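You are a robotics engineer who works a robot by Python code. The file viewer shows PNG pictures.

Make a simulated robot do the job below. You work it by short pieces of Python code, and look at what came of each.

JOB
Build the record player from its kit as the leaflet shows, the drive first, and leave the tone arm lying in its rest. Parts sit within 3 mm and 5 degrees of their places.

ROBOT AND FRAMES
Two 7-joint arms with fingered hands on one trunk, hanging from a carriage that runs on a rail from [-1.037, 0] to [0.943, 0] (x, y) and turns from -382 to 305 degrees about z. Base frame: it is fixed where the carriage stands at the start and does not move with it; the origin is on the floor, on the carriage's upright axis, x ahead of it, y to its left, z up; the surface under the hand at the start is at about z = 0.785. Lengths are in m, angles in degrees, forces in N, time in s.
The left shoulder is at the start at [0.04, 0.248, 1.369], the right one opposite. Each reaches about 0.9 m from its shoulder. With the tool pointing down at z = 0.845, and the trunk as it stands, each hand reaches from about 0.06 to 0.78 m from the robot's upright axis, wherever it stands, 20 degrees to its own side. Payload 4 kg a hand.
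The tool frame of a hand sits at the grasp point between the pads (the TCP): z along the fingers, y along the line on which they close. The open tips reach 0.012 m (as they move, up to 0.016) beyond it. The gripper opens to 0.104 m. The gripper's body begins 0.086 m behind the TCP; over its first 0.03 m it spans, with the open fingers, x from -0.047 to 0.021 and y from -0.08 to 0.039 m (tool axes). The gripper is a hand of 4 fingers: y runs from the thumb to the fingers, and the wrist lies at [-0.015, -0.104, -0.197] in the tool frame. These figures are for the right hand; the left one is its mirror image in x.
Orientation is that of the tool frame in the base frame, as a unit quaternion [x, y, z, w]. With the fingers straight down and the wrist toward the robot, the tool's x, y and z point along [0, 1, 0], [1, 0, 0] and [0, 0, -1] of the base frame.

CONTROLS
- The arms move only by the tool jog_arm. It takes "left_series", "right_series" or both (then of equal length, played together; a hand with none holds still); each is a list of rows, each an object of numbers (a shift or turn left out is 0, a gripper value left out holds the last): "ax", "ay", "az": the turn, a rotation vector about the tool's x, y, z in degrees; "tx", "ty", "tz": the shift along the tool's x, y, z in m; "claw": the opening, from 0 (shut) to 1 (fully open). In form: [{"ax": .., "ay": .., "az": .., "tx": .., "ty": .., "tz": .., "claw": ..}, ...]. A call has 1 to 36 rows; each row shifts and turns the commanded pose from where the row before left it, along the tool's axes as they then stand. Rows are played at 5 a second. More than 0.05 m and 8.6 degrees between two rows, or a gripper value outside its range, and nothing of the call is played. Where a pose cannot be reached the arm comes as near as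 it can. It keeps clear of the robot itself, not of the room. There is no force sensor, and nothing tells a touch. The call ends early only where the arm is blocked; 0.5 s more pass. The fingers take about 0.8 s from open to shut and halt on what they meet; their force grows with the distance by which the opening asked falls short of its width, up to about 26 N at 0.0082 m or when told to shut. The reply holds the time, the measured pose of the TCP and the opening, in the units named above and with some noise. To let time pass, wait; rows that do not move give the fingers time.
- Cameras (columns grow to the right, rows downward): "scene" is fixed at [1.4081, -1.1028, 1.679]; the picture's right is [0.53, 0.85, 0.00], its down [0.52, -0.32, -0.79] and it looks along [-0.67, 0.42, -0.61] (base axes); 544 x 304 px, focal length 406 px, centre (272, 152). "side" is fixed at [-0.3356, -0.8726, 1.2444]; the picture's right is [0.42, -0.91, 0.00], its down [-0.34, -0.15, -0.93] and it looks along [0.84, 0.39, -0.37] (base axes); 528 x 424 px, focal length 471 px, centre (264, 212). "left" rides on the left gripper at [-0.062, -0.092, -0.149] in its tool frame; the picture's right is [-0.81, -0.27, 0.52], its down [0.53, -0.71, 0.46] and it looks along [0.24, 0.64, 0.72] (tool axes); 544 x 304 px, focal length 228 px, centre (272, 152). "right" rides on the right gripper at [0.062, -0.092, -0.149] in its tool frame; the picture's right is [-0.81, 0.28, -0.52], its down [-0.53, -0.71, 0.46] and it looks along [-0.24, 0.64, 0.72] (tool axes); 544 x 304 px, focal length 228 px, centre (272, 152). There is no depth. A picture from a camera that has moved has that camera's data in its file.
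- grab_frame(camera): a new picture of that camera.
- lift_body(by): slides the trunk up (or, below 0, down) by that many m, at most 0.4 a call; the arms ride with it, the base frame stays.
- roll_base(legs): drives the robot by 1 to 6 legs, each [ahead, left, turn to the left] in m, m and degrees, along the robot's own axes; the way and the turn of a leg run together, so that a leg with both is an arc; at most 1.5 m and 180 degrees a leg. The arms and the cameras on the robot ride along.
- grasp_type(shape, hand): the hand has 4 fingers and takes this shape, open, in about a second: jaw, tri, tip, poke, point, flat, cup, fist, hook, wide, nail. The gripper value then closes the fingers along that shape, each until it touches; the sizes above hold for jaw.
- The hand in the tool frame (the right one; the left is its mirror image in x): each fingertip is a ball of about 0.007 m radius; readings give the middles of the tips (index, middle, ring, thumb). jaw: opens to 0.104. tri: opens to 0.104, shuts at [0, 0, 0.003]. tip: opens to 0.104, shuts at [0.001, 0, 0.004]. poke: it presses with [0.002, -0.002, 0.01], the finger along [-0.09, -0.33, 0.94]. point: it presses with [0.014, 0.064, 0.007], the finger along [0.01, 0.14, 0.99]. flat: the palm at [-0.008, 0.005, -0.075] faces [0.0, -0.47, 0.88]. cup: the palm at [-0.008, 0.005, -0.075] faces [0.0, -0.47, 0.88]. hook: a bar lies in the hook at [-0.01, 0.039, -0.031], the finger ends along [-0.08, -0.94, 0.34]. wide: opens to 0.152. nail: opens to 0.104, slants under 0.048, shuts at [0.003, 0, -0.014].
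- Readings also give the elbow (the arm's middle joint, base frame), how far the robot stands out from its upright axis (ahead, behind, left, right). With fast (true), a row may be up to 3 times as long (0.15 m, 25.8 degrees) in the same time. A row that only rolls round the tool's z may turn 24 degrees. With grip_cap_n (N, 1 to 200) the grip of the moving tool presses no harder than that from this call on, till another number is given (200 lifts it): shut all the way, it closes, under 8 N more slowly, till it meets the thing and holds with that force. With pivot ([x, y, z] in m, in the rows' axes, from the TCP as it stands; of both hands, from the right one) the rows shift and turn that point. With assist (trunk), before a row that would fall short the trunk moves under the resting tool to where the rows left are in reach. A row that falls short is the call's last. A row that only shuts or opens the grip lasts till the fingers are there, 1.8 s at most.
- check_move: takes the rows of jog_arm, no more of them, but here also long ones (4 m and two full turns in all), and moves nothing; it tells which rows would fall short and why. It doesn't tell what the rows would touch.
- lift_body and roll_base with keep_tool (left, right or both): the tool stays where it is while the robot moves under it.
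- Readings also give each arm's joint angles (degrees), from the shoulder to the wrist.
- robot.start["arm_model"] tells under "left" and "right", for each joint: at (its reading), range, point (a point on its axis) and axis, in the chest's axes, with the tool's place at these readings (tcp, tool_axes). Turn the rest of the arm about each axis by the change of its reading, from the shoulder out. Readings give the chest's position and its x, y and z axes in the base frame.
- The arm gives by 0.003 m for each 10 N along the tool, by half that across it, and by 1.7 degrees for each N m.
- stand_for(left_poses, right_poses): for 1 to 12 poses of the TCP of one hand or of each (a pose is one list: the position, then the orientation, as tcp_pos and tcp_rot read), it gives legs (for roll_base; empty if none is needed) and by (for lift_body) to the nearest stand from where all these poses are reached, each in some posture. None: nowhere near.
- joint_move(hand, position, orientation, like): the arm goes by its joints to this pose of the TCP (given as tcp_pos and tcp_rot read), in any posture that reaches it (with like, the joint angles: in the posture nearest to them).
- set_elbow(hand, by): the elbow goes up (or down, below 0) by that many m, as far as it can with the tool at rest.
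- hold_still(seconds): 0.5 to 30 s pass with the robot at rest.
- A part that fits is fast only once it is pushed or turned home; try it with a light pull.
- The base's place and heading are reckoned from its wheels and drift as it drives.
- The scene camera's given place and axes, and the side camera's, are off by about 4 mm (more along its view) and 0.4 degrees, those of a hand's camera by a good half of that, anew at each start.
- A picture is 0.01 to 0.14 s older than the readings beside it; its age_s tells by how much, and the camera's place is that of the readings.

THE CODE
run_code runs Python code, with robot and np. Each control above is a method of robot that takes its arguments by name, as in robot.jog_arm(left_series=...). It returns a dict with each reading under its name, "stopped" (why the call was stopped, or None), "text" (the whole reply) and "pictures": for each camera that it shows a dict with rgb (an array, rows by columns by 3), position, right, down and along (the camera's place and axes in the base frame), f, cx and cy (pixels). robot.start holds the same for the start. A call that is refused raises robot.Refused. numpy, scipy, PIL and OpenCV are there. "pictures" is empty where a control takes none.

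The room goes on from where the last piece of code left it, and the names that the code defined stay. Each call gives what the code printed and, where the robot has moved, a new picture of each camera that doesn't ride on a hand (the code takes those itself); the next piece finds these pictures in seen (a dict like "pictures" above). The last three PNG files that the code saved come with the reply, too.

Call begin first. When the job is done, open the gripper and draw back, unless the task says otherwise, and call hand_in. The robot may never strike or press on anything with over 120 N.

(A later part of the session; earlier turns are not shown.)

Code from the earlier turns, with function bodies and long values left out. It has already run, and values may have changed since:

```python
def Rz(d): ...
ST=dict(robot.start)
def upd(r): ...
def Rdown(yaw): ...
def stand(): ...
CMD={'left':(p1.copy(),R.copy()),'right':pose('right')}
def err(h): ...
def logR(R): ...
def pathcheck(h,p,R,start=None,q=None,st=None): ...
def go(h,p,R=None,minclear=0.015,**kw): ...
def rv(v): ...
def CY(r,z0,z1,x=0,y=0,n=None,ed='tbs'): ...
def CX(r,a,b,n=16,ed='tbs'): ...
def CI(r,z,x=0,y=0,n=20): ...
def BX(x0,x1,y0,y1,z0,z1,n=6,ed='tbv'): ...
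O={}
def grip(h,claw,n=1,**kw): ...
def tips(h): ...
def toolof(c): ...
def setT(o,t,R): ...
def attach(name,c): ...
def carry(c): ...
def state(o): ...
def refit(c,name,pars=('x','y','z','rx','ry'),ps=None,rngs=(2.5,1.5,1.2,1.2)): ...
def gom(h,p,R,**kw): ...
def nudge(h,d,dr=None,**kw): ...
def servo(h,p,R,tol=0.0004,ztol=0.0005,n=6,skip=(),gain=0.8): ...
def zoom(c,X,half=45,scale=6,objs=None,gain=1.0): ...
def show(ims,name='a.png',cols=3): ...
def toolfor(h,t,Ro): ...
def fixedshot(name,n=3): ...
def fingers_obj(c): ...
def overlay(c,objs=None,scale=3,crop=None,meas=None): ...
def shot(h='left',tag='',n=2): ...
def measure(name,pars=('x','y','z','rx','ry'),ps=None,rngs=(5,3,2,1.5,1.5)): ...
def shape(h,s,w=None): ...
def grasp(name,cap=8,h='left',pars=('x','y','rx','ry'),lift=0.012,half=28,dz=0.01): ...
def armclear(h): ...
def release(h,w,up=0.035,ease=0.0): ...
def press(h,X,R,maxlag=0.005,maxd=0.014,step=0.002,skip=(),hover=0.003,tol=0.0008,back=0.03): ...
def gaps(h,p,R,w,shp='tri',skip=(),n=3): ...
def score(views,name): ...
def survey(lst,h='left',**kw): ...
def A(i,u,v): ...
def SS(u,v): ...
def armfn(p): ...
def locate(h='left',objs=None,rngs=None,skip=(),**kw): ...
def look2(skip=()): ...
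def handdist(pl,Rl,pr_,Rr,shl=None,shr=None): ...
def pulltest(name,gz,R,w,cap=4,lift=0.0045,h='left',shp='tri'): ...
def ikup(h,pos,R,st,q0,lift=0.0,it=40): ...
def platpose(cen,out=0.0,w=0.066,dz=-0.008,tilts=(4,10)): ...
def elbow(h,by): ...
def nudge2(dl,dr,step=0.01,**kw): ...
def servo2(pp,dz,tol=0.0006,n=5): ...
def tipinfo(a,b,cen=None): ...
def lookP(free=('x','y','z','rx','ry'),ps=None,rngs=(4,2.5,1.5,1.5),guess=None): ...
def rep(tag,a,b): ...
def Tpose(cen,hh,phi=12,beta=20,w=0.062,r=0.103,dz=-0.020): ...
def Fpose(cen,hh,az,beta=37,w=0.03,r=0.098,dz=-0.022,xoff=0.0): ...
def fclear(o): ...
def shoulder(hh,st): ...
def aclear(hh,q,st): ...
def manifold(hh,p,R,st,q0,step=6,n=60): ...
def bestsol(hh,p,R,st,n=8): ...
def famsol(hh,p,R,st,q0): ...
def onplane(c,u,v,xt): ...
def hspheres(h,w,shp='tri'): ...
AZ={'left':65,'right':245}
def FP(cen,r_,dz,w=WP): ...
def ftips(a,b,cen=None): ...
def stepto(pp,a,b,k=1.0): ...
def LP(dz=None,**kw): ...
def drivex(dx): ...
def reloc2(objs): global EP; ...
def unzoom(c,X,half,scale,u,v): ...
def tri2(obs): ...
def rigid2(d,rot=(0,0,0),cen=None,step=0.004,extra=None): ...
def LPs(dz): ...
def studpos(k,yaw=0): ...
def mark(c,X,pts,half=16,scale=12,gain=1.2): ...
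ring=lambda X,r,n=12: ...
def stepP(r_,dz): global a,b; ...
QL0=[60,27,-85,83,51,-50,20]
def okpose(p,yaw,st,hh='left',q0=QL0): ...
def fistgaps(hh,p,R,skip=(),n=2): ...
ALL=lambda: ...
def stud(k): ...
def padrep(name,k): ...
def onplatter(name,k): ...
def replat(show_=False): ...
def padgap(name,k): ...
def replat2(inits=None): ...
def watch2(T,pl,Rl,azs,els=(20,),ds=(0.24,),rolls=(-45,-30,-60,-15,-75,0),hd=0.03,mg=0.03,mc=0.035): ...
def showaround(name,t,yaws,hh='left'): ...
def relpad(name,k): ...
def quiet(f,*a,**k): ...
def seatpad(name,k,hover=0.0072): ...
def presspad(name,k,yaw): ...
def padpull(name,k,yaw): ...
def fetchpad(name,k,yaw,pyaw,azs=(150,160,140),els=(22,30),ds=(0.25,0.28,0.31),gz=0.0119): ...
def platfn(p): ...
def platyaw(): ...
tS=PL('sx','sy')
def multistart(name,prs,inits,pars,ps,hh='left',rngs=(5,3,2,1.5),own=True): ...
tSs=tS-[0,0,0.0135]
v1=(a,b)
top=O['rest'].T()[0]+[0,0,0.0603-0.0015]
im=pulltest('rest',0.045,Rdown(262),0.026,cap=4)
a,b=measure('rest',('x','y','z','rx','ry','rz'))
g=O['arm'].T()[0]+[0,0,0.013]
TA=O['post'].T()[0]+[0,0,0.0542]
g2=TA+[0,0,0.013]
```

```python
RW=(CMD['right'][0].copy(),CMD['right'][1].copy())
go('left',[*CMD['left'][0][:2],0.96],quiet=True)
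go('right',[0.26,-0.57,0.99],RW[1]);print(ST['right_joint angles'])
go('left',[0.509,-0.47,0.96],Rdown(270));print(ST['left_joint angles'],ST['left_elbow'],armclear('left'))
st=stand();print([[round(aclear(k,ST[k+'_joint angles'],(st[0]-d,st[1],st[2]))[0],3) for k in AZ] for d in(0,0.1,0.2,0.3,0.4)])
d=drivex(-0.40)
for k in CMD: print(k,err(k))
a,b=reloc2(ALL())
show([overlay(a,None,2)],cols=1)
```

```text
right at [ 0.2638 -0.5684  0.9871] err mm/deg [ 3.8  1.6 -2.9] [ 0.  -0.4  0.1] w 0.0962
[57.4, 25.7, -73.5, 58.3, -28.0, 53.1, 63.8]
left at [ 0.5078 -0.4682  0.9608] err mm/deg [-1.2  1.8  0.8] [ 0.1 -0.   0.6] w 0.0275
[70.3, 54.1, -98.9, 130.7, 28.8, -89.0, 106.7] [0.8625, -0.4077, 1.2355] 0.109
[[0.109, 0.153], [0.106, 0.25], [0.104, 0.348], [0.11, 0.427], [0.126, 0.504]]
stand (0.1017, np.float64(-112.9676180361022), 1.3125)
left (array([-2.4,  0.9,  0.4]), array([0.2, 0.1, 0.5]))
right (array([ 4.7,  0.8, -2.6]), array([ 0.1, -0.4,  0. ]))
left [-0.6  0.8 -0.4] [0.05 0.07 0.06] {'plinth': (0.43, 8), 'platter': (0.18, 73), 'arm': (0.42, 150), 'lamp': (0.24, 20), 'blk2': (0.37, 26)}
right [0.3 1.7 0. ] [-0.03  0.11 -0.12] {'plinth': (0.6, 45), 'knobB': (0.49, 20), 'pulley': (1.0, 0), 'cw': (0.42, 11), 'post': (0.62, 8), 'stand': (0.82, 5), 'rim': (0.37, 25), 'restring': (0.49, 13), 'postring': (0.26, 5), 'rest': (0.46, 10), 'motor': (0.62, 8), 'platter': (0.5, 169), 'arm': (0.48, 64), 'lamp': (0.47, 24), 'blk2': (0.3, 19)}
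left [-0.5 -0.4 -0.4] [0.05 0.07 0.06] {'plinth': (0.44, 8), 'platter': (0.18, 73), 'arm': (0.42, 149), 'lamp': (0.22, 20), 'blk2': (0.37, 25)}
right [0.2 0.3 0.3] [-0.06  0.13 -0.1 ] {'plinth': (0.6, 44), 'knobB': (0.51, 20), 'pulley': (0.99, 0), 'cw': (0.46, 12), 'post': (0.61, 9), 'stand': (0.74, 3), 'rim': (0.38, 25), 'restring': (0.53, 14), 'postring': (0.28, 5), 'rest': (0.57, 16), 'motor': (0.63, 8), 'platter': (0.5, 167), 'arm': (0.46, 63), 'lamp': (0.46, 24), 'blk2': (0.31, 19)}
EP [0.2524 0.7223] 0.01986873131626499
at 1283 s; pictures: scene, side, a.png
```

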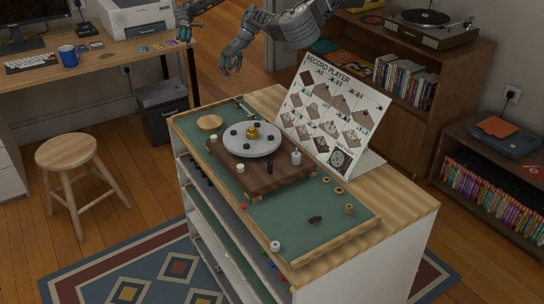

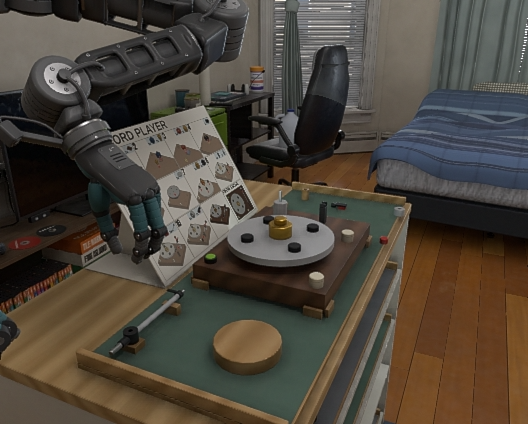

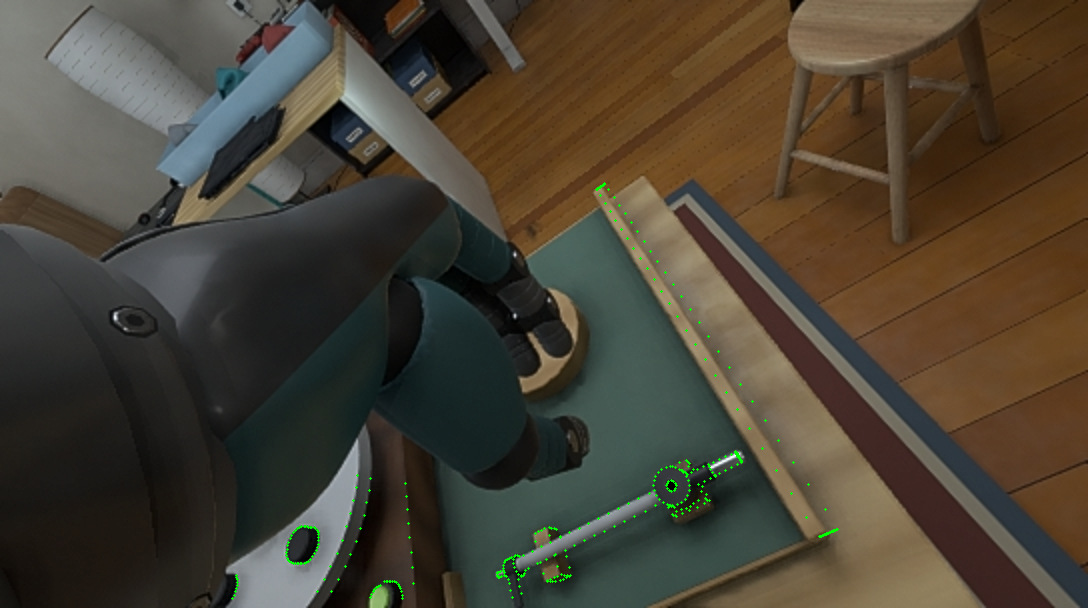

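```python
O['riml'].on=False
print(refit([a,b],'arm',('x','y','rz')),state('arm'))
g=O['arm'].T()[0]+[0,0,0.0128]
shape('left','tri',0.034)
go('left',g+[0,0,0.09],Rdown(270));print(ST['left_joint angles'],ST['left_elbow'],armclear('left'))
go('left',g+[0,0,0.04],Rdown(270));print(ST['left_joint angles'],ST['left_elbow'],armclear('left'),pathcheck('left',g,Rdown(270)))
c=locate('left');print(c['fit'],np.round(c['d']*1000,1))
show([overlay(c,None,2)],cols=1);show([zoom(c,O['arm'].T()[0]+[-0.008,0,0.01],55,7,o_,1.5) for o_ in(['arm'],[])],'b.png',2)
```

```text
(0.43, 210) arm pos [ 108.8 -453.1  807.3] tilt [ 0.3 -0. ] yaw -0.1
left at [ 0.1049 -0.4517  0.9109] err mm/deg [-3.9  1.4  0.8] [ 0.2 -0.2  0.5] w 0.0315
[64.4, 51.4, -101.8, 127.5, 21.7, -87.7, 110.7] [0.4534, -0.4104, 1.2114] 0.093
left at [ 0.108  -0.4545  0.8618] err mm/deg [-0.8 -1.4  1.7] [ 0.2 -0.2  0.5] w 0.0315
[60.8, 49.0, -104.7, 121.3, 17.0, -83.4, 113.1] [0.4436, -0.4095, 1.1922] 0.074 (0.032, 0.809, 25.2, array([ 37.,  48., -84., 116.,   6., -82., 102.]))
{'plinth': (0.45, 4), 'arm': (0.41, 118), 'lamp': (0.17, 23), 'blk2': (0.42, 16)} [-0.1  0.3 -0.3  0.1 -1.4 -0.5]
at 1285 s; pictures: scene, side, a.png, b.png
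```

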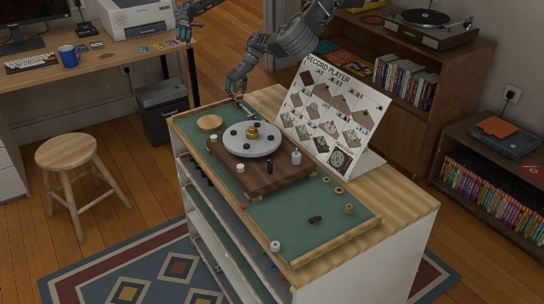

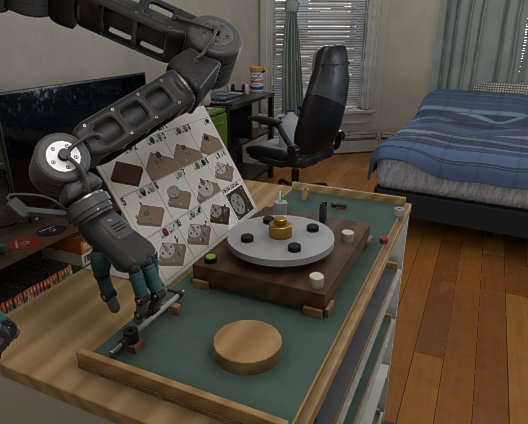

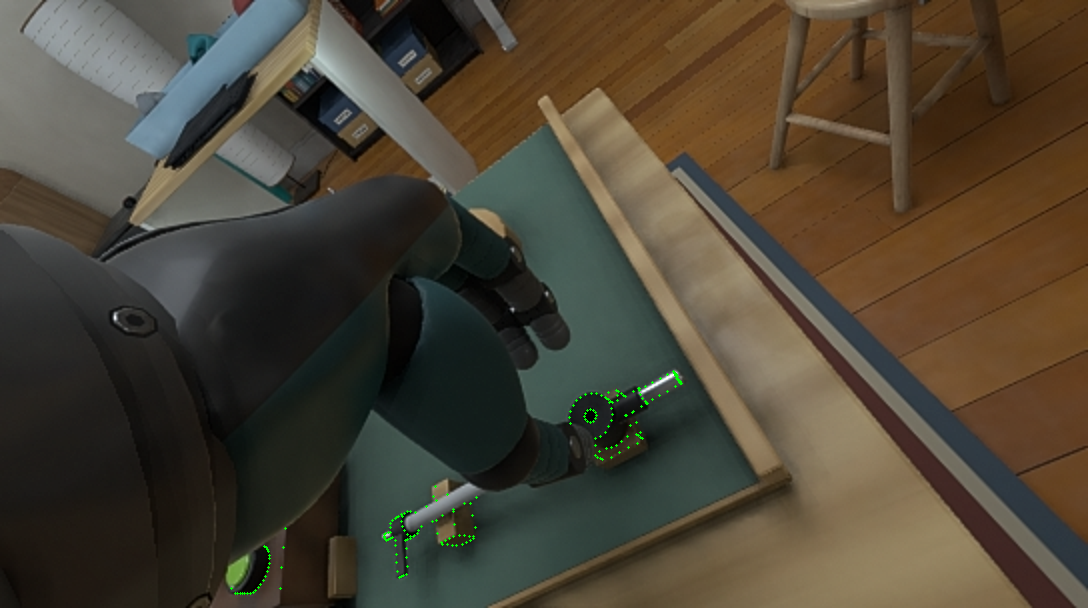

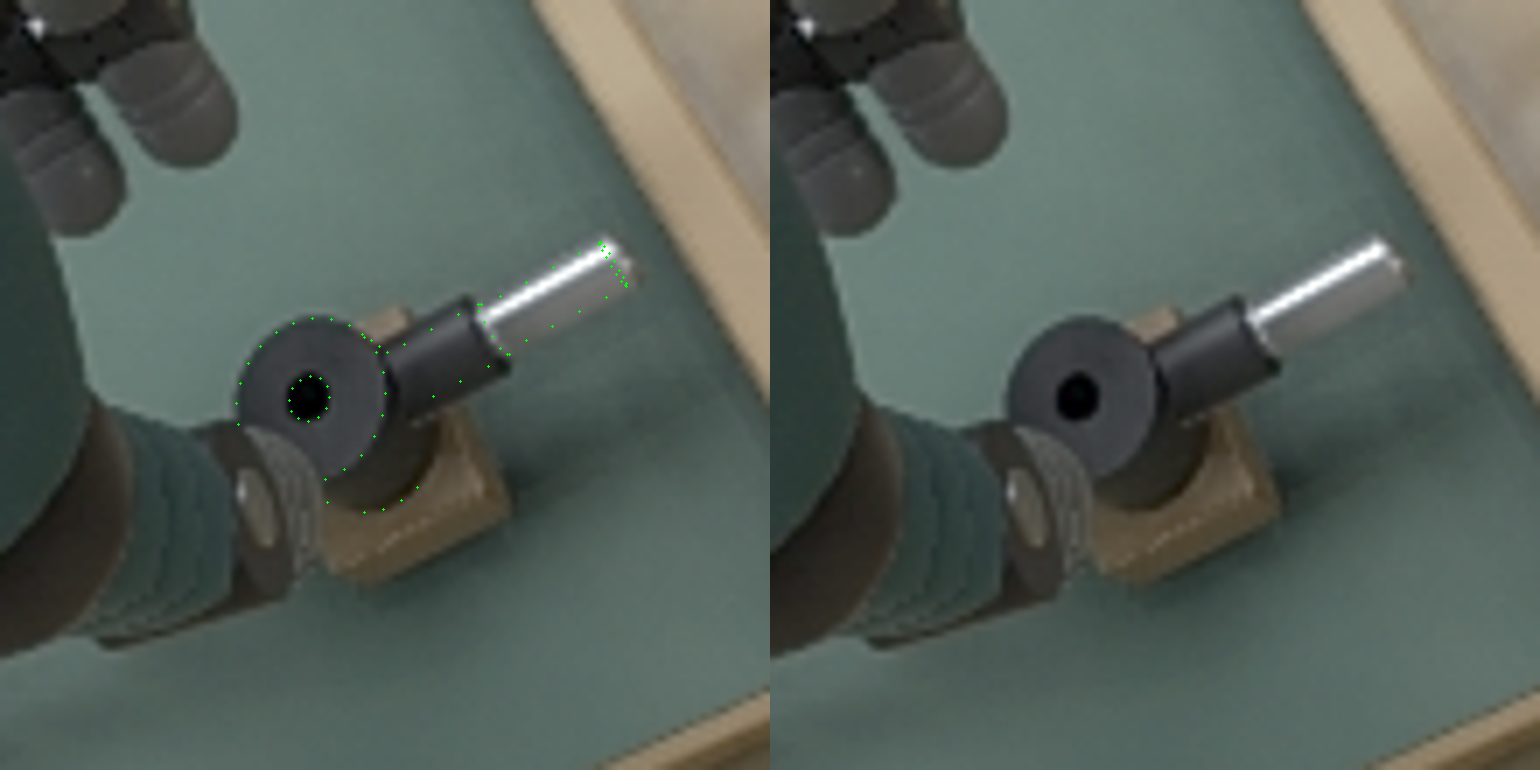

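```python
O['arm'].p['rr']=0.0052;O['blk1'].on=False
print(refit([c,a],'arm',('rr','d1','rs','d2','rb'),dict(rr=.001,d1=.001,rs=.0005,d2=.002,rb=.0005)),{k:round(v*1000,1) for k,v in O['arm'].p.items()})
R=Rdown(270);g=O['arm'].T()[0]+[0,0,0.0128]
e=g+[0,0,0.04]-toolof(c)[0];nudge('left',e+[0,0,-0.035],logR(R@toolof(c)[1].T),step=0.008)
c=servo('left',g,R,tol=0.0005,ztol=0.0005,n=6);print(armclear('left'))
im=grasp('arm',cap=10,dz=0.009,half=45,pars=('x','y','rx','ry','rz'))
c=shot('left');carry(c);show(im,cols=4);show([overlay(c,None,2)],'b.png',cols=1)
```

```text
(0.41, 286) {'x': np.float64(108.8), 'y': np.float64(-453.1), 'z': np.float64(807.3), 'rx': 0.0, 'ry': 0.0, 'rz': 0.0, 'za': np.float64(9.2), 'rh': np.float64(10.7), 'hh': np.float64(17.5), 'rb': np.float64(3.0), 'rt': np.float64(3.9), 'c0': np.float64(119.2), 'rc': np.float64(6.4), 'c1': np.float64(127.8), 'rp': np.float64(1.6), 'c2': np.float64(136.9), 'rr': np.float64(5.5), 'd1': np.float64(24.2), 'rs': np.float64(2.7), 'd2': np.float64(43.1), 'l0': np.float64(120.4), 'l1': np.float64(127.5), 'ly': np.float64(23.8), 'lz': np.float64(12.6)}
servo 1 err [ 0.   -0.39  0.33] [-0.31  0.07 -0.01]
0.059
before (0.4, 123) arm pos [ 108.8 -453.4  807.3] tilt [0.2 0.8] yaw -0.0
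closed (0.39, 110) arm pos [ 108.5 -455.   807.3] tilt [ 0.2 -0.2] yaw 0.9 w 0.0116 [[-9.1, 15.0, 4.6], [9.0, 15.6, 4.8], [-0.8, -13.5, 3.4]]
lifted (0.45, 67) arm pos [ 109.  -454.8  820.3] tilt [ 0.4 -0.1] yaw 0.8 shift [ 0.5 -0.4  0. ]
at 1290 s; pictures: scene, side, a.png, b.png
```

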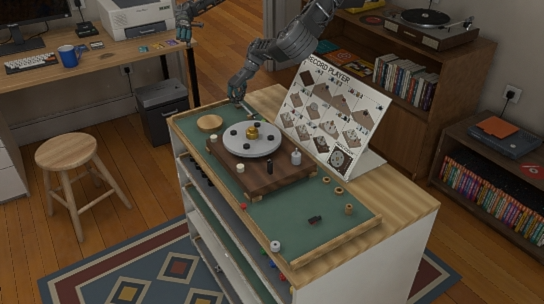

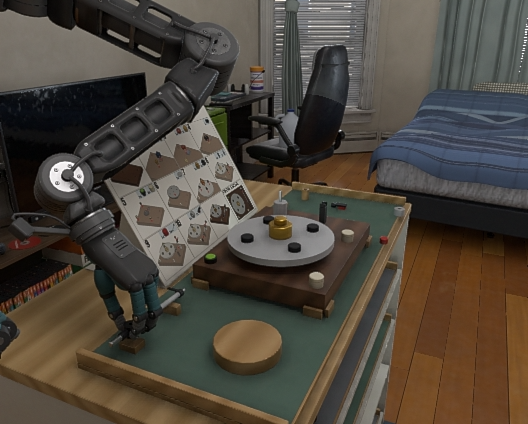

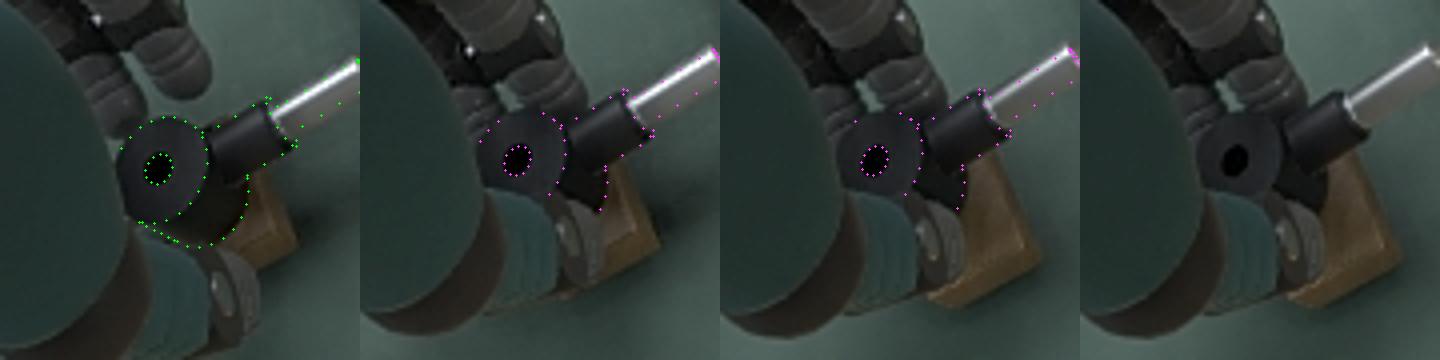

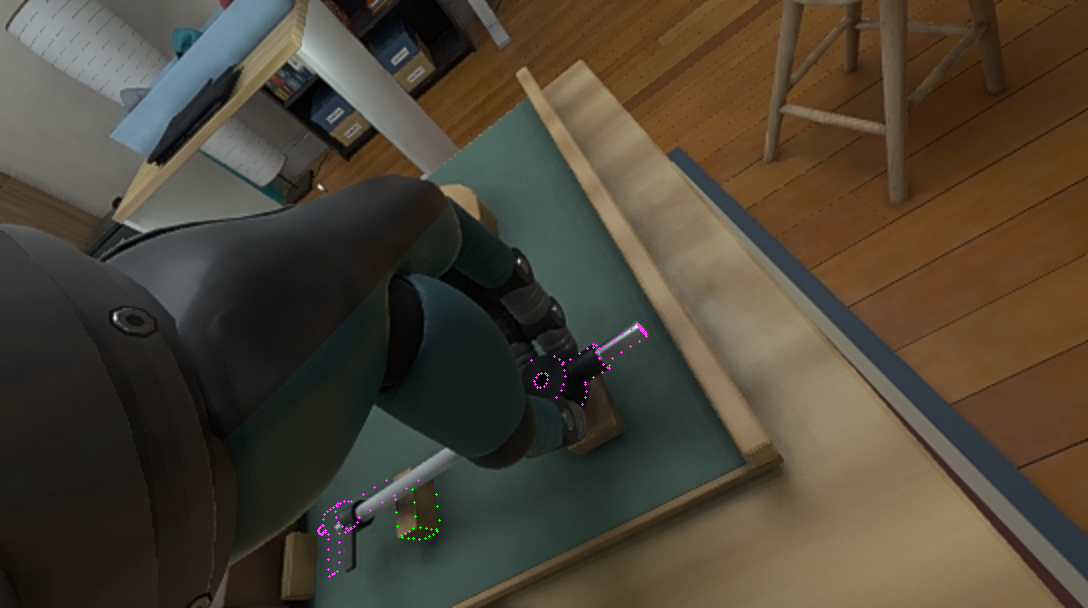

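```python
def fitarm(views,inits=(0,3,6,9,12,16),yaws=(0,),pars=('x','y','z','rx','ry','rz'),ps=None):
    t0,R0=O['arm'].T();res=[];piv=t0+R0@[0,0,0.009]
    for d in inits:
      for yw in yaws:
        Q=Rz(yw)@rv(R0[:,1]*np.radians(d));setT(O['arm'],piv+Q@(t0-piv),Q@R0);r=refit(views,'arm',pars,ps or dict(x=.0015,y=.0015,z=.001,rx=.04,ry=.04,rz=.04),(4,2.5,1.5,1.2));res.append((score(views,'arm'),r,O['arm'].T()))
    res.sort(key=lambda x:-x[0]);setT(O['arm'],*res[0][2]);print('%.2f'%res[0][0],res[0][1],armstate())
def armstate():
    t,R=O['arm'].T();return 'hub %s pitch(front down) %.1f roll %.1f yaw %.1f'%(np.round(t*1000,1),np.degrees(-np.arcsin(R[2,0])),np.degrees(np.arcsin(R[2,1])),np.degrees(np.arctan2(R[1,0],R[0,0])))
c=locate('left');s=fixedshot('side');fitarm([c]);attach('arm',c)
show([overlay(c,None,2)],'b.png',cols=1);show([zoom(s,O['arm'].T()[0]+[0.05,0,0.01],50,8,o_,1.5) for o_ in(['arm'],[])],cols=2);print(tips('left'))
```

```text
0.58 (0.42, 101) hub [ 108.2 -454.6  819.3] pitch(front down) 3.9 roll 1.4 yaw 0.3
[[-0.0091  0.015   0.0046]
 [ 0.0082  0.0152  0.0047]
 [ 0.0248 -0.0042 -0.0665]
 [-0.0008 -0.0135  0.0034]]
at 1290 s; pictures: b.png, a.png
```

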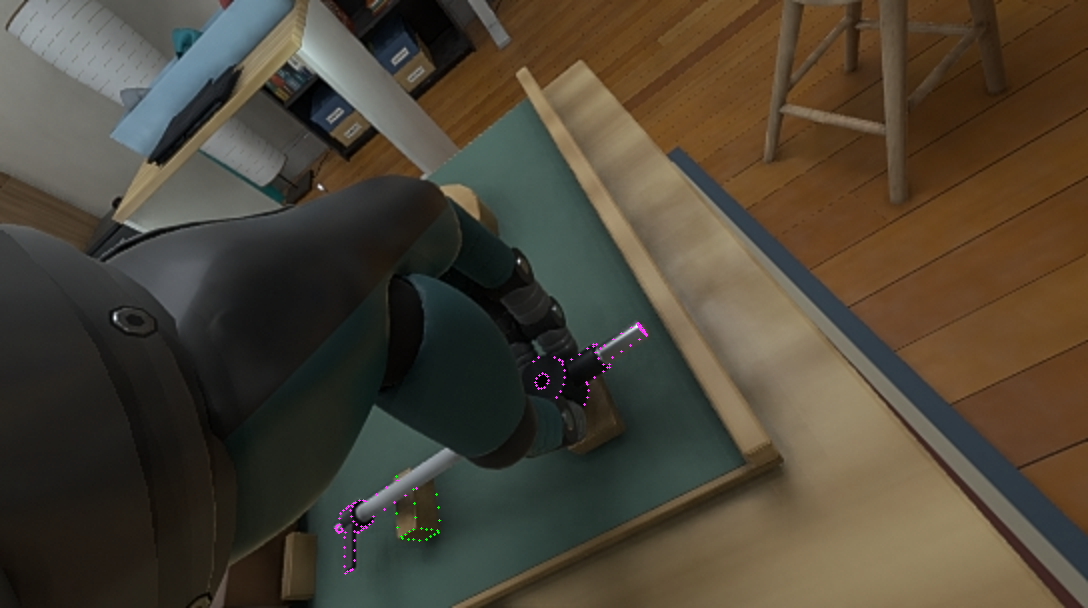

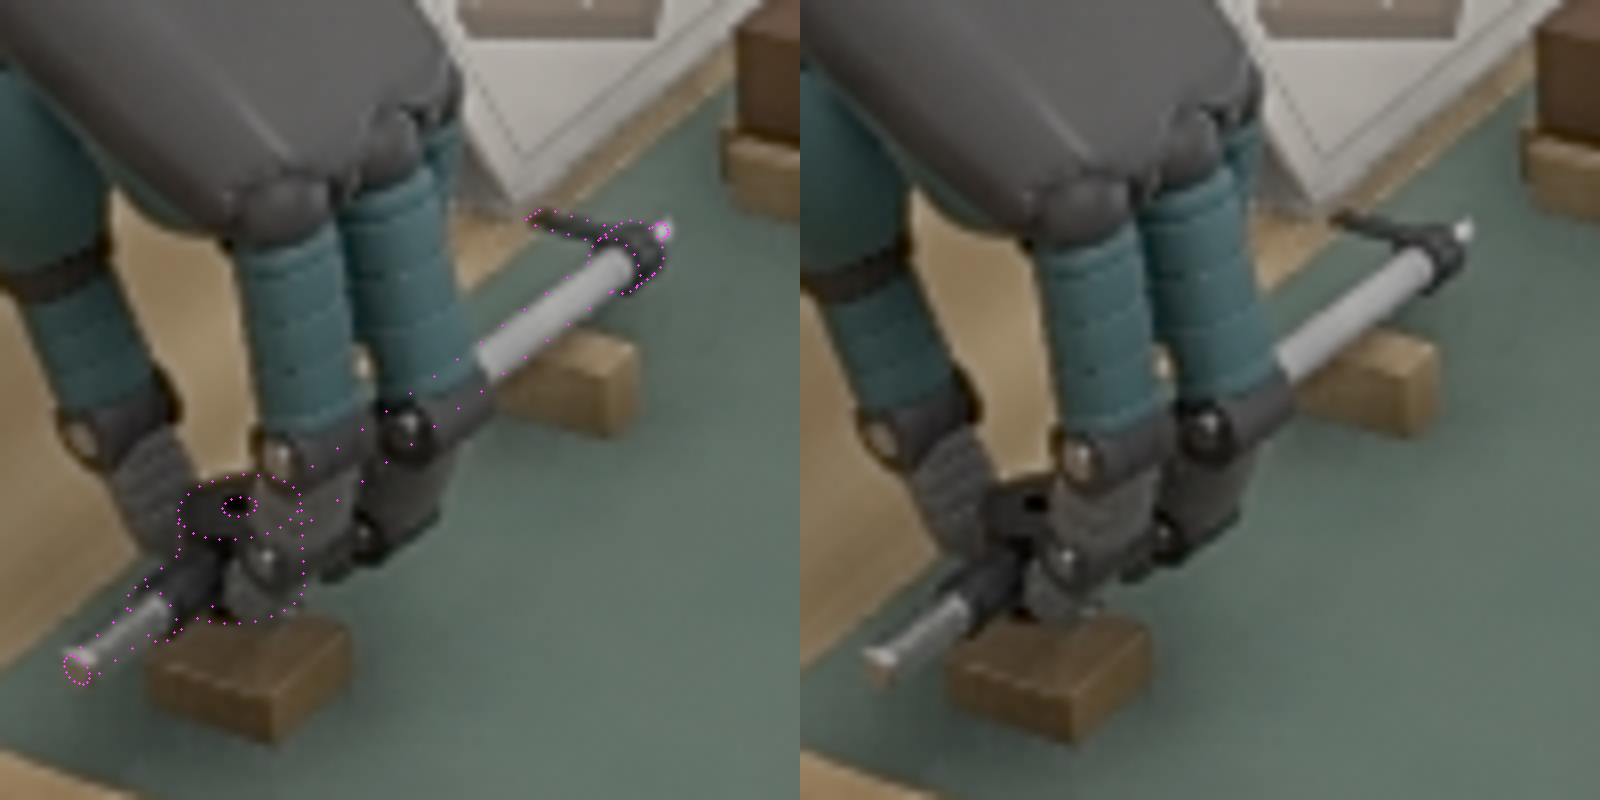

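```python
upd(robot.hold_still(seconds=4));c=locate('left');fitarm([c],(0,2));attach('arm',c)
nudge('left',[0,0,0.02],step=0.004);c=locate('left');fitarm([c],(0,2,4));attach('arm',c)
upd(robot.hold_still(seconds=4));c=locate('left');fitarm([c],(0,2));attach('arm',c)
show([overlay(c,None,2)],'b.png',cols=1)
```

```text
0.60 (0.4, 105) hub [ 108.  -454.6  819.1] pitch(front down) 4.5 roll 0.4 yaw 0.2
0.60 (0.38, 104) hub [ 108.  -454.   838.7] pitch(front down) 4.4 roll 3.3 yaw 0.2
0.54 (0.46, 99) hub [ 108.1 -454.3  839.4] pitch(front down) 4.8 roll 4.0 yaw 0.6
at 1299 s; pictures: scene, side, b.png
```

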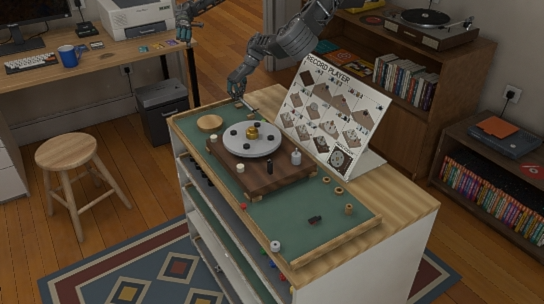

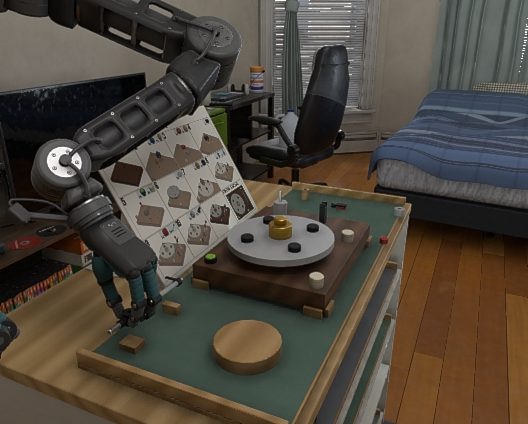

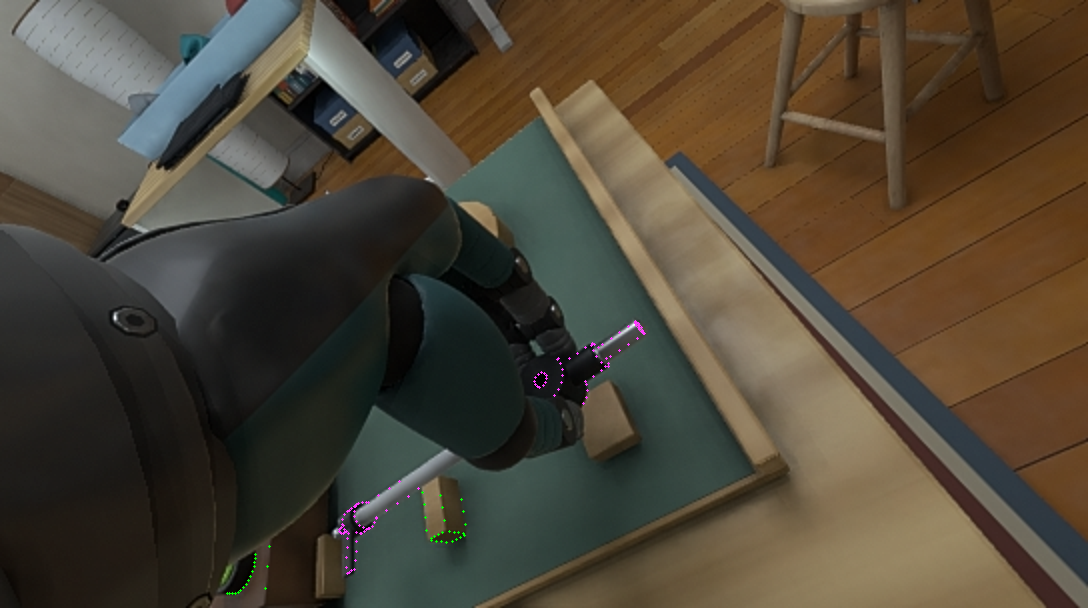

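```python
go('left',[*CMD['left'][0][:2],0.965],step=0.012,quiet=True)
go('left',[0.13,-0.50,0.965],Rdown(240),step=0.012,astep=4,quiet=True);print(ST['left_joint angles'],ST['left_elbow'],armclear('left'))
st=stand();print([[round(aclear(k,ST[k+'_joint angles'],(st[0]+d,st[1],st[2]))[0],3) for k in AZ] for d in(0,0.1,0.2,0.3,0.4)])
d=drivex(0.40)
carry(shot('left'))
a,b=reloc2([k for k in ALL() if k!='arm'])
go('left',[0.585,-0.50,0.955],Rdown(225),step=0.012,astep=4,quiet=True)
print(handdist(*CMD['left'],*RW))
go('right',RW[0]+[-0.03,0,0.01],RW[1]);print(armclear('right'),armclear('left'))
a,b=look2();fitarm([a,b],(0,2));attach('arm',a)
show([overlay(a,None,1.8),overlay(b,None,1.8)],cols=1)
```

```text
[73.9, 68.5, -101.0, 130.0, 31.4, -58.8, 73.8] [0.5273, -0.376, 1.2681] 0.149
[[0.149, 0.505], [0.148, 0.428], [0.151, 0.348], [0.154, 0.251], [0.156, 0.154]]
stand (0.4994, np.float64(-113.03682984938393), 1.3134)
left [ 1.2 -0.4 -0.3] [-0.06 -0.03 -0.04] {'plinth': (0.35, 45), 'knobB': (0.24, 24), 'cw': (0.26, 53), 'post': (0.18, 48), 'platter': (0.15, 277), 'lamp': (0.34, 43), 'blk2': (0.31, 30)}
right [ 1.2 -0.   0.2] [0.01 0.11 0.01] {'plinth': (0.52, 33), 'knobA': (0.89, 3), 'knobB': (0.4, 19), 'cw': (0.57, 27), 'post': (0.33, 21), 'stand': (0.66, 18), 'rim': (0.39, 47), 'restring': (0.53, 14), 'postring': (0.39, 7), 'rest': (0.48, 24), 'motor': (0.63, 0), 'platter': (0.37, 169), 'lamp': (0.48, 16)}
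left [-0.  -0.2 -0.3] [-0.06 -0.04 -0.05] {'plinth': (0.27, 46), 'knobB': (0.23, 24), 'cw': (0.27, 53), 'post': (0.2, 47), 'platter': (0.15, 276), 'lamp': (0.34, 43), 'blk2': (0.3, 30)}
right [0.  0.2 0.3] [0.02 0.12 0.01] {'plinth': (0.53, 32), 'knobA': (0.86, 3), 'knobB': (0.38, 19), 'cw': (0.58, 27), 'post': (0.33, 21), 'stand': (0.66, 17), 'rim': (0.39, 47), 'restring': (0.55, 14), 'postring': (0.35, 7), 'rest': (0.5, 25), 'motor': (0.57, 0), 'platter': (0.37, 169), 'lamp': (0.5, 16)}
EP [1.4507 0.4758] 0.01986873131626499
0.06129073987886059
right at [ 0.4302 -0.5611  0.9614] err mm/deg [ 6.4 -0.1 -1.5] [ 0.1 -0.2 -0.2] w 0.0962
0.056 0.164
0.85 (0.48, 164) hub [ 580.5 -499.5  942.1] pitch(front down) 4.5 roll 0.5 yaw -44.3
at 1310 s; pictures: scene, side, a.png
```

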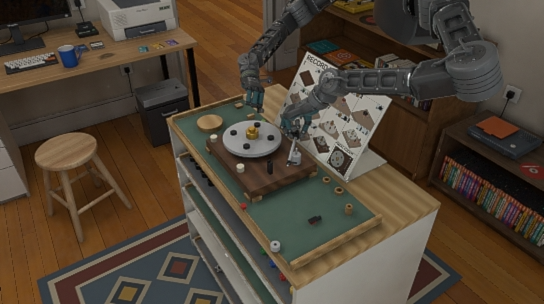

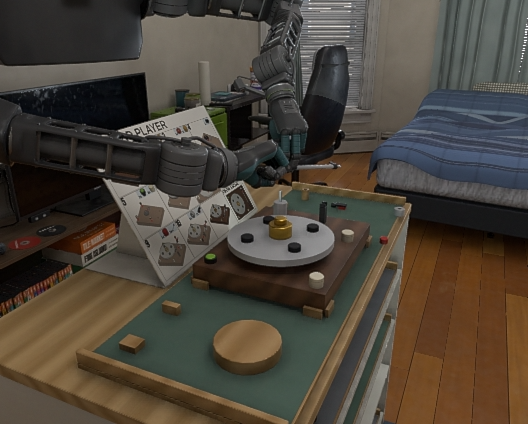

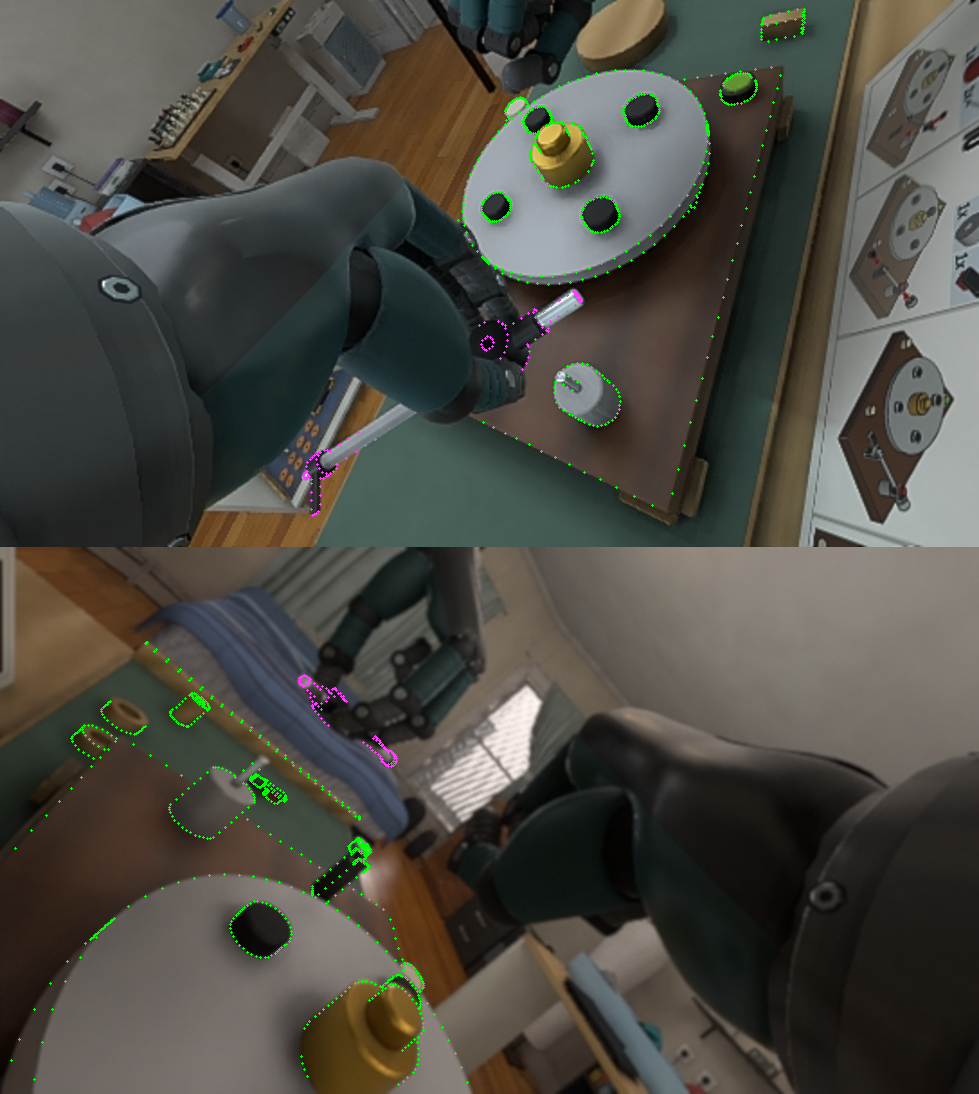

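```python
TA=O['post'].T()[0]+[0,0,0.0542]
go('right',RW[0]+[-0.005,0,0.0],RW[1],quiet=True);print(armclear('right'))
prs=[]
for ps_ in(-15,-40,-65,-90):
    p,R=toolfor('left',TA+[0.004,0,0.045],Rz(ps_));print(ps_,round(handdist(p,R,*CMD['right']),3));gom('left',p,R,quiet=True,step=0.012,astep=4);a,b=replat();carry(a);fingers_obj(a);prs.append((a,b))
print(armclear('left'))
ims=multistart('arm',prs,[((0,0,0),(0,0,0)),((0,0,0),(0,3,0)),((0,0,0),(0,-3,0)),((0,0,0),(1.5,0,0)),((0,0,0),(-1.5,0,0))],('x','y','z','rx','ry','rz'),dict(x=.002,y=.002,z=.002,rx=.06,ry=.04,rz=.04),rngs=(3,2,1.5,1.5));print(armstate())
show(ims+[ims[0]*0],cols=3)
show([overlay(a,['arm','post','rest'],1.8),overlay(b,['arm','post','rest'],1.8)],'b.png',cols=1)
```

```text
0.04
-15 0.08
(0.24, 358) platter pos [ 413.1 -562.6  872.3] tilt [-0.2  0.6] yaw -1.0
-40 0.07
(0.21, 375) platter pos [ 413.1 -562.8  872.3] tilt [-0.2  0.5] yaw -0.9
-65 0.069
(0.22, 275) platter pos [ 413.  -562.8  872.2] tilt [-0.2  0.5] yaw -0.9
-90 0.071
(0.27, 192) platter pos [ 412.9 -562.9  872.1] tilt [-0.2  0.6] yaw -1.1
0.196
2.56 (0.64, 649) arm pos [ 578.7 -492.8  915.9] tilt [-1.6 -1. ] yaw -88.9
2.51 (0.63, 615) arm pos [ 578.5 -493.3  915.9] tilt [-1.3 -0. ] yaw -89.6
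2.47 (0.64, 627) arm pos [ 578.2 -493.2  916. ] tilt [-0.1 -0.1] yaw -89.7
2.43 (0.65, 621) arm pos [ 577.8 -493.1  916.1] tilt [ 1.4 -0.2] yaw -89.6
hub [ 578.7 -492.8  915.9] pitch(front down) 1.0 roll 1.6 yaw -88.9
at 1318 s; pictures: scene, side, a.png, b.png
```

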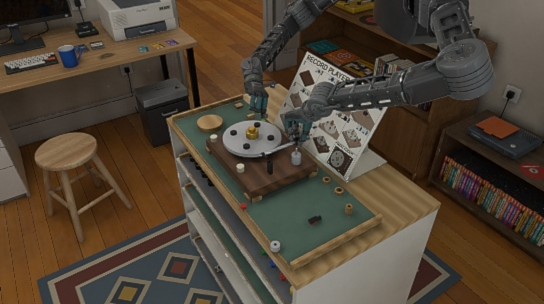

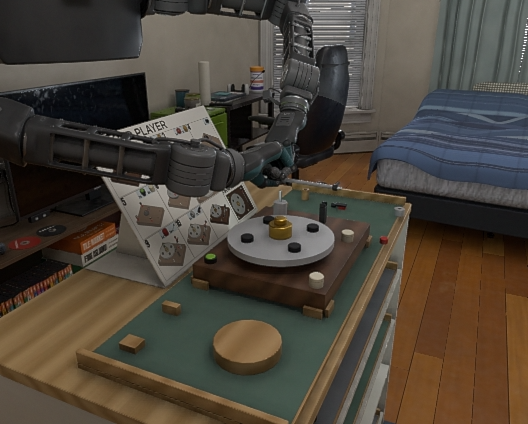

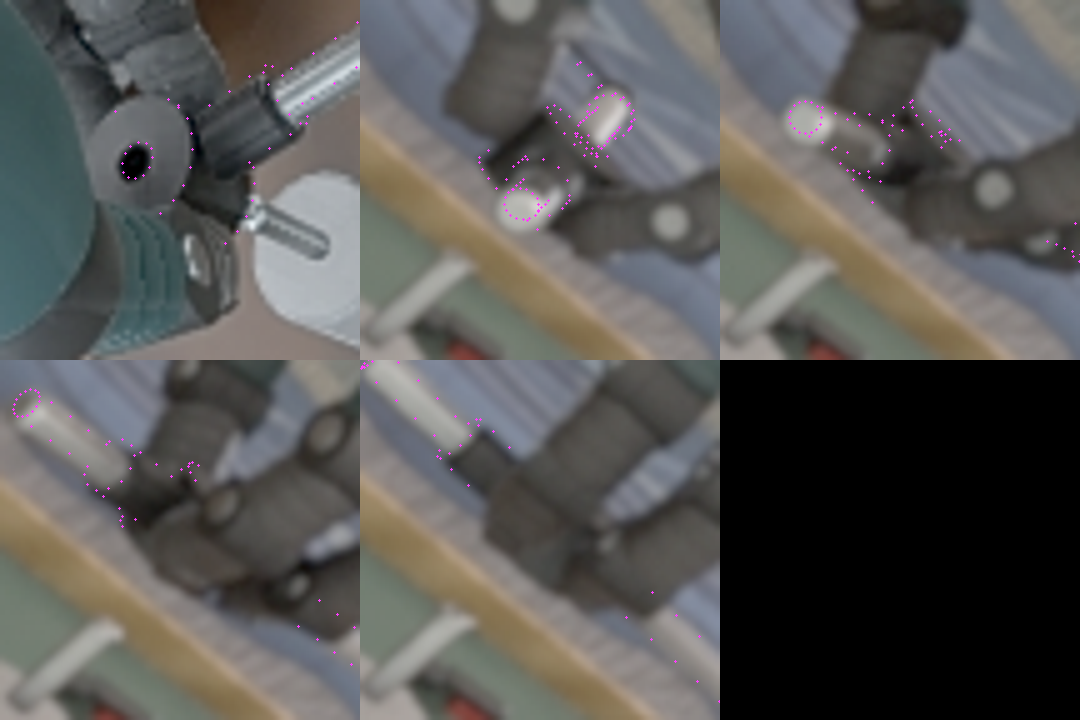

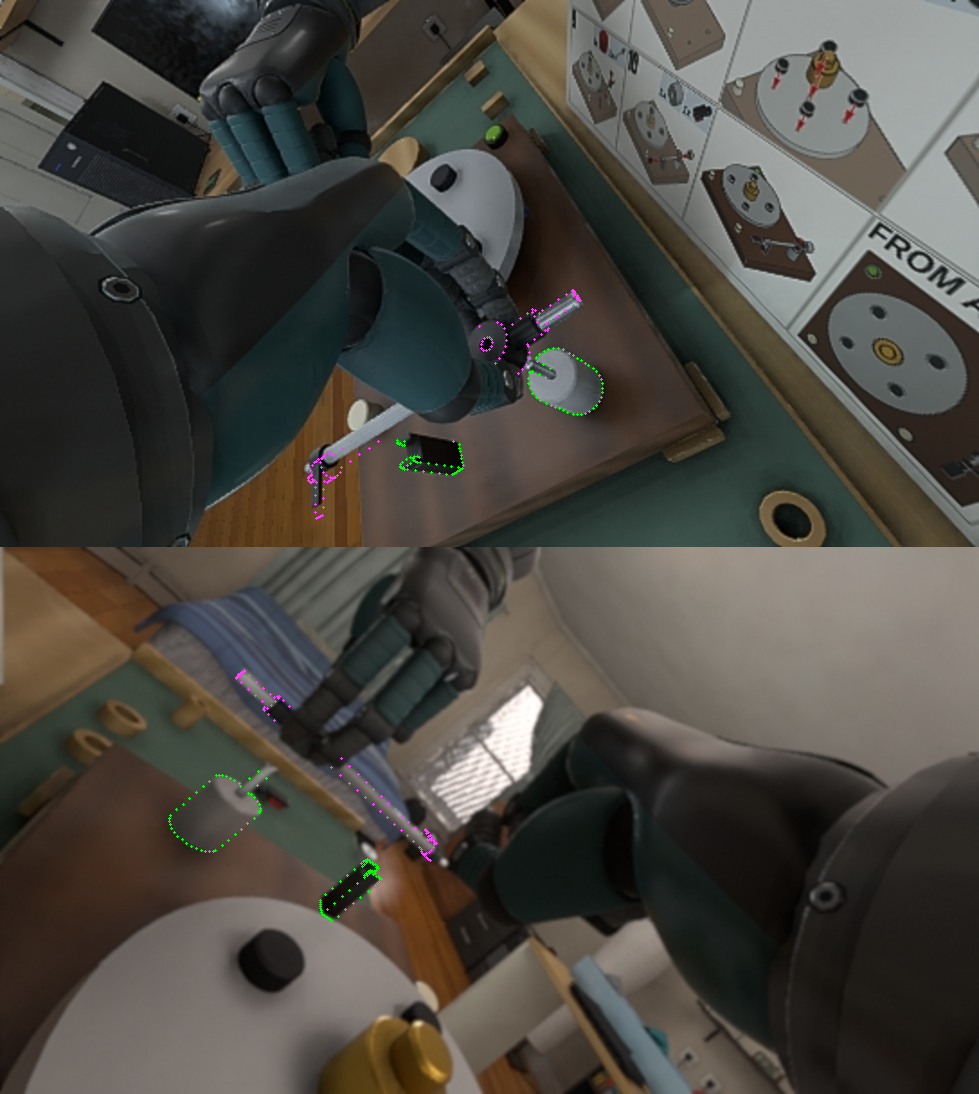

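```python
def armfn(p):
    z=p.za
    return [CY(p.rh,0.0005,p.hh,n=24,ed='tsB'),CI(p.rb,p.hh,n=12),CX(p.rt,(p.rh+0.002,0,z),(p.c0,0,z),n=56,ed='s'),CX(p.rc,(p.c0,0,z),(p.c1,0,z),n=16,ed='s'),CX(p.rp,(p.c1,0,z),(p.c2,0,z),n=12,ed='s'),
      CX(p.rr,(-p.rh+0.001,0,z),(-p.d1,0,z),n=16,ed='ts'),CX(p.rs,(-p.d1,0,z),(-p.d2,0,z),n=20,ed='sT'),BX(p.l0,p.l1,0.005,p.ly,p.lz-0.002,p.lz,n=4,ed='t')]
O['arm'].fn=armfn;O['arm'].p.update(rs=0.0036,rr=0.0055,d2=0.0425,rp=0.0022)
a,b=prs[-1];setT(O['arm'],np.array([0.5785,-0.4932,0.916]),Rz(-90));attach('arm',a)
ini=[((0,0,0),(rx,0,yw)) for rx in(-1,0,1) for yw in(-1.5,-0.7,0,0.7)]
ims=multistart('arm',prs,ini,('x','y','z','rx','ry','rz'),dict(x=.002,y=.002,z=.002,rx=.03,ry=.04,rz=.04),rngs=(2.5,1.5,1.2));print(armstate())
ims=multistart('arm',prs,[((0,0,0),(0,0,0))],('x','y','z','rx','ry','rz','rs','rr','d1','d2','rt','za','rb','rh'),dict(x=.002,y=.002,z=.002,rx=.03,ry=.04,rz=.04,rs=.0005,rr=.0005,d1=.001,d2=.001,rt=.0005,za=.0005,rb=.0004,rh=.0004),rngs=(2,1.5,1.2));print(armstate(),{k:round(v*1000,1) for k,v in O['arm'].p.items()})
show(ims+[ims[0]*0],cols=3)
t,R=O['arm'].T();F=t+R@[0.115,0,0.009]
show([zoom(x,F,30,9,['arm'],1.4) for x in(a,b)],'b.png',cols=2)
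```

```text
2.90 (0.52, 497) arm pos [ 579.  -493.1  915.7] tilt [-2.6 -0.9] yaw -88.8
2.79 (0.53, 466) arm pos [ 577.7 -493.2  915.9] tilt [ 1.1 -0.5] yaw -91.0
2.75 (0.53, 470) arm pos [ 578.  -493.3  916. ] tilt [ 0.4 -0.1] yaw -90.1
2.75 (0.51, 466) arm pos [ 577.9 -493.2  915.9] tilt [ 0.7 -0.5] yaw -90.4
hub [ 579.  -493.1  915.7] pitch(front down) 0.9 roll 2.6 yaw -88.8
3.13 (0.49, 520) arm pos [ 579.  -493.1  916.1] tilt [-2.3 -0.9] yaw -88.8
hub [ 579.  -493.1  916.1] pitch(front down) 0.9 roll 2.3 yaw -88.8 {'x': np.float64(579.0), 'y': np.float64(-493.1), 'z': np.float64(916.1), 'rx': 0.0, 'ry': 0.0, 'rz': 0.0, 'za': np.float64(8.7), 'rh': np.float64(11.2), 'hh': np.float64(17.5), 'rb': np.float64(3.2), 'rt': np.float64(4.2), 'c0': np.float64(119.2), 'rc': np.float64(6.4), 'c1': np.float64(127.8), 'rp': 2.2, 'c2': np.float64(136.9), 'rr': np.float64(5.4), 'd1': np.float64(24.1), 'rs': np.float64(3.4), 'd2': np.float64(42.2), 'l0': np.float64(120.4), 'l1': np.float64(127.5), 'ly': np.float64(23.8), 'lz': np.float64(12.6)}
at 1318 s; pictures: a.png, b.png
```

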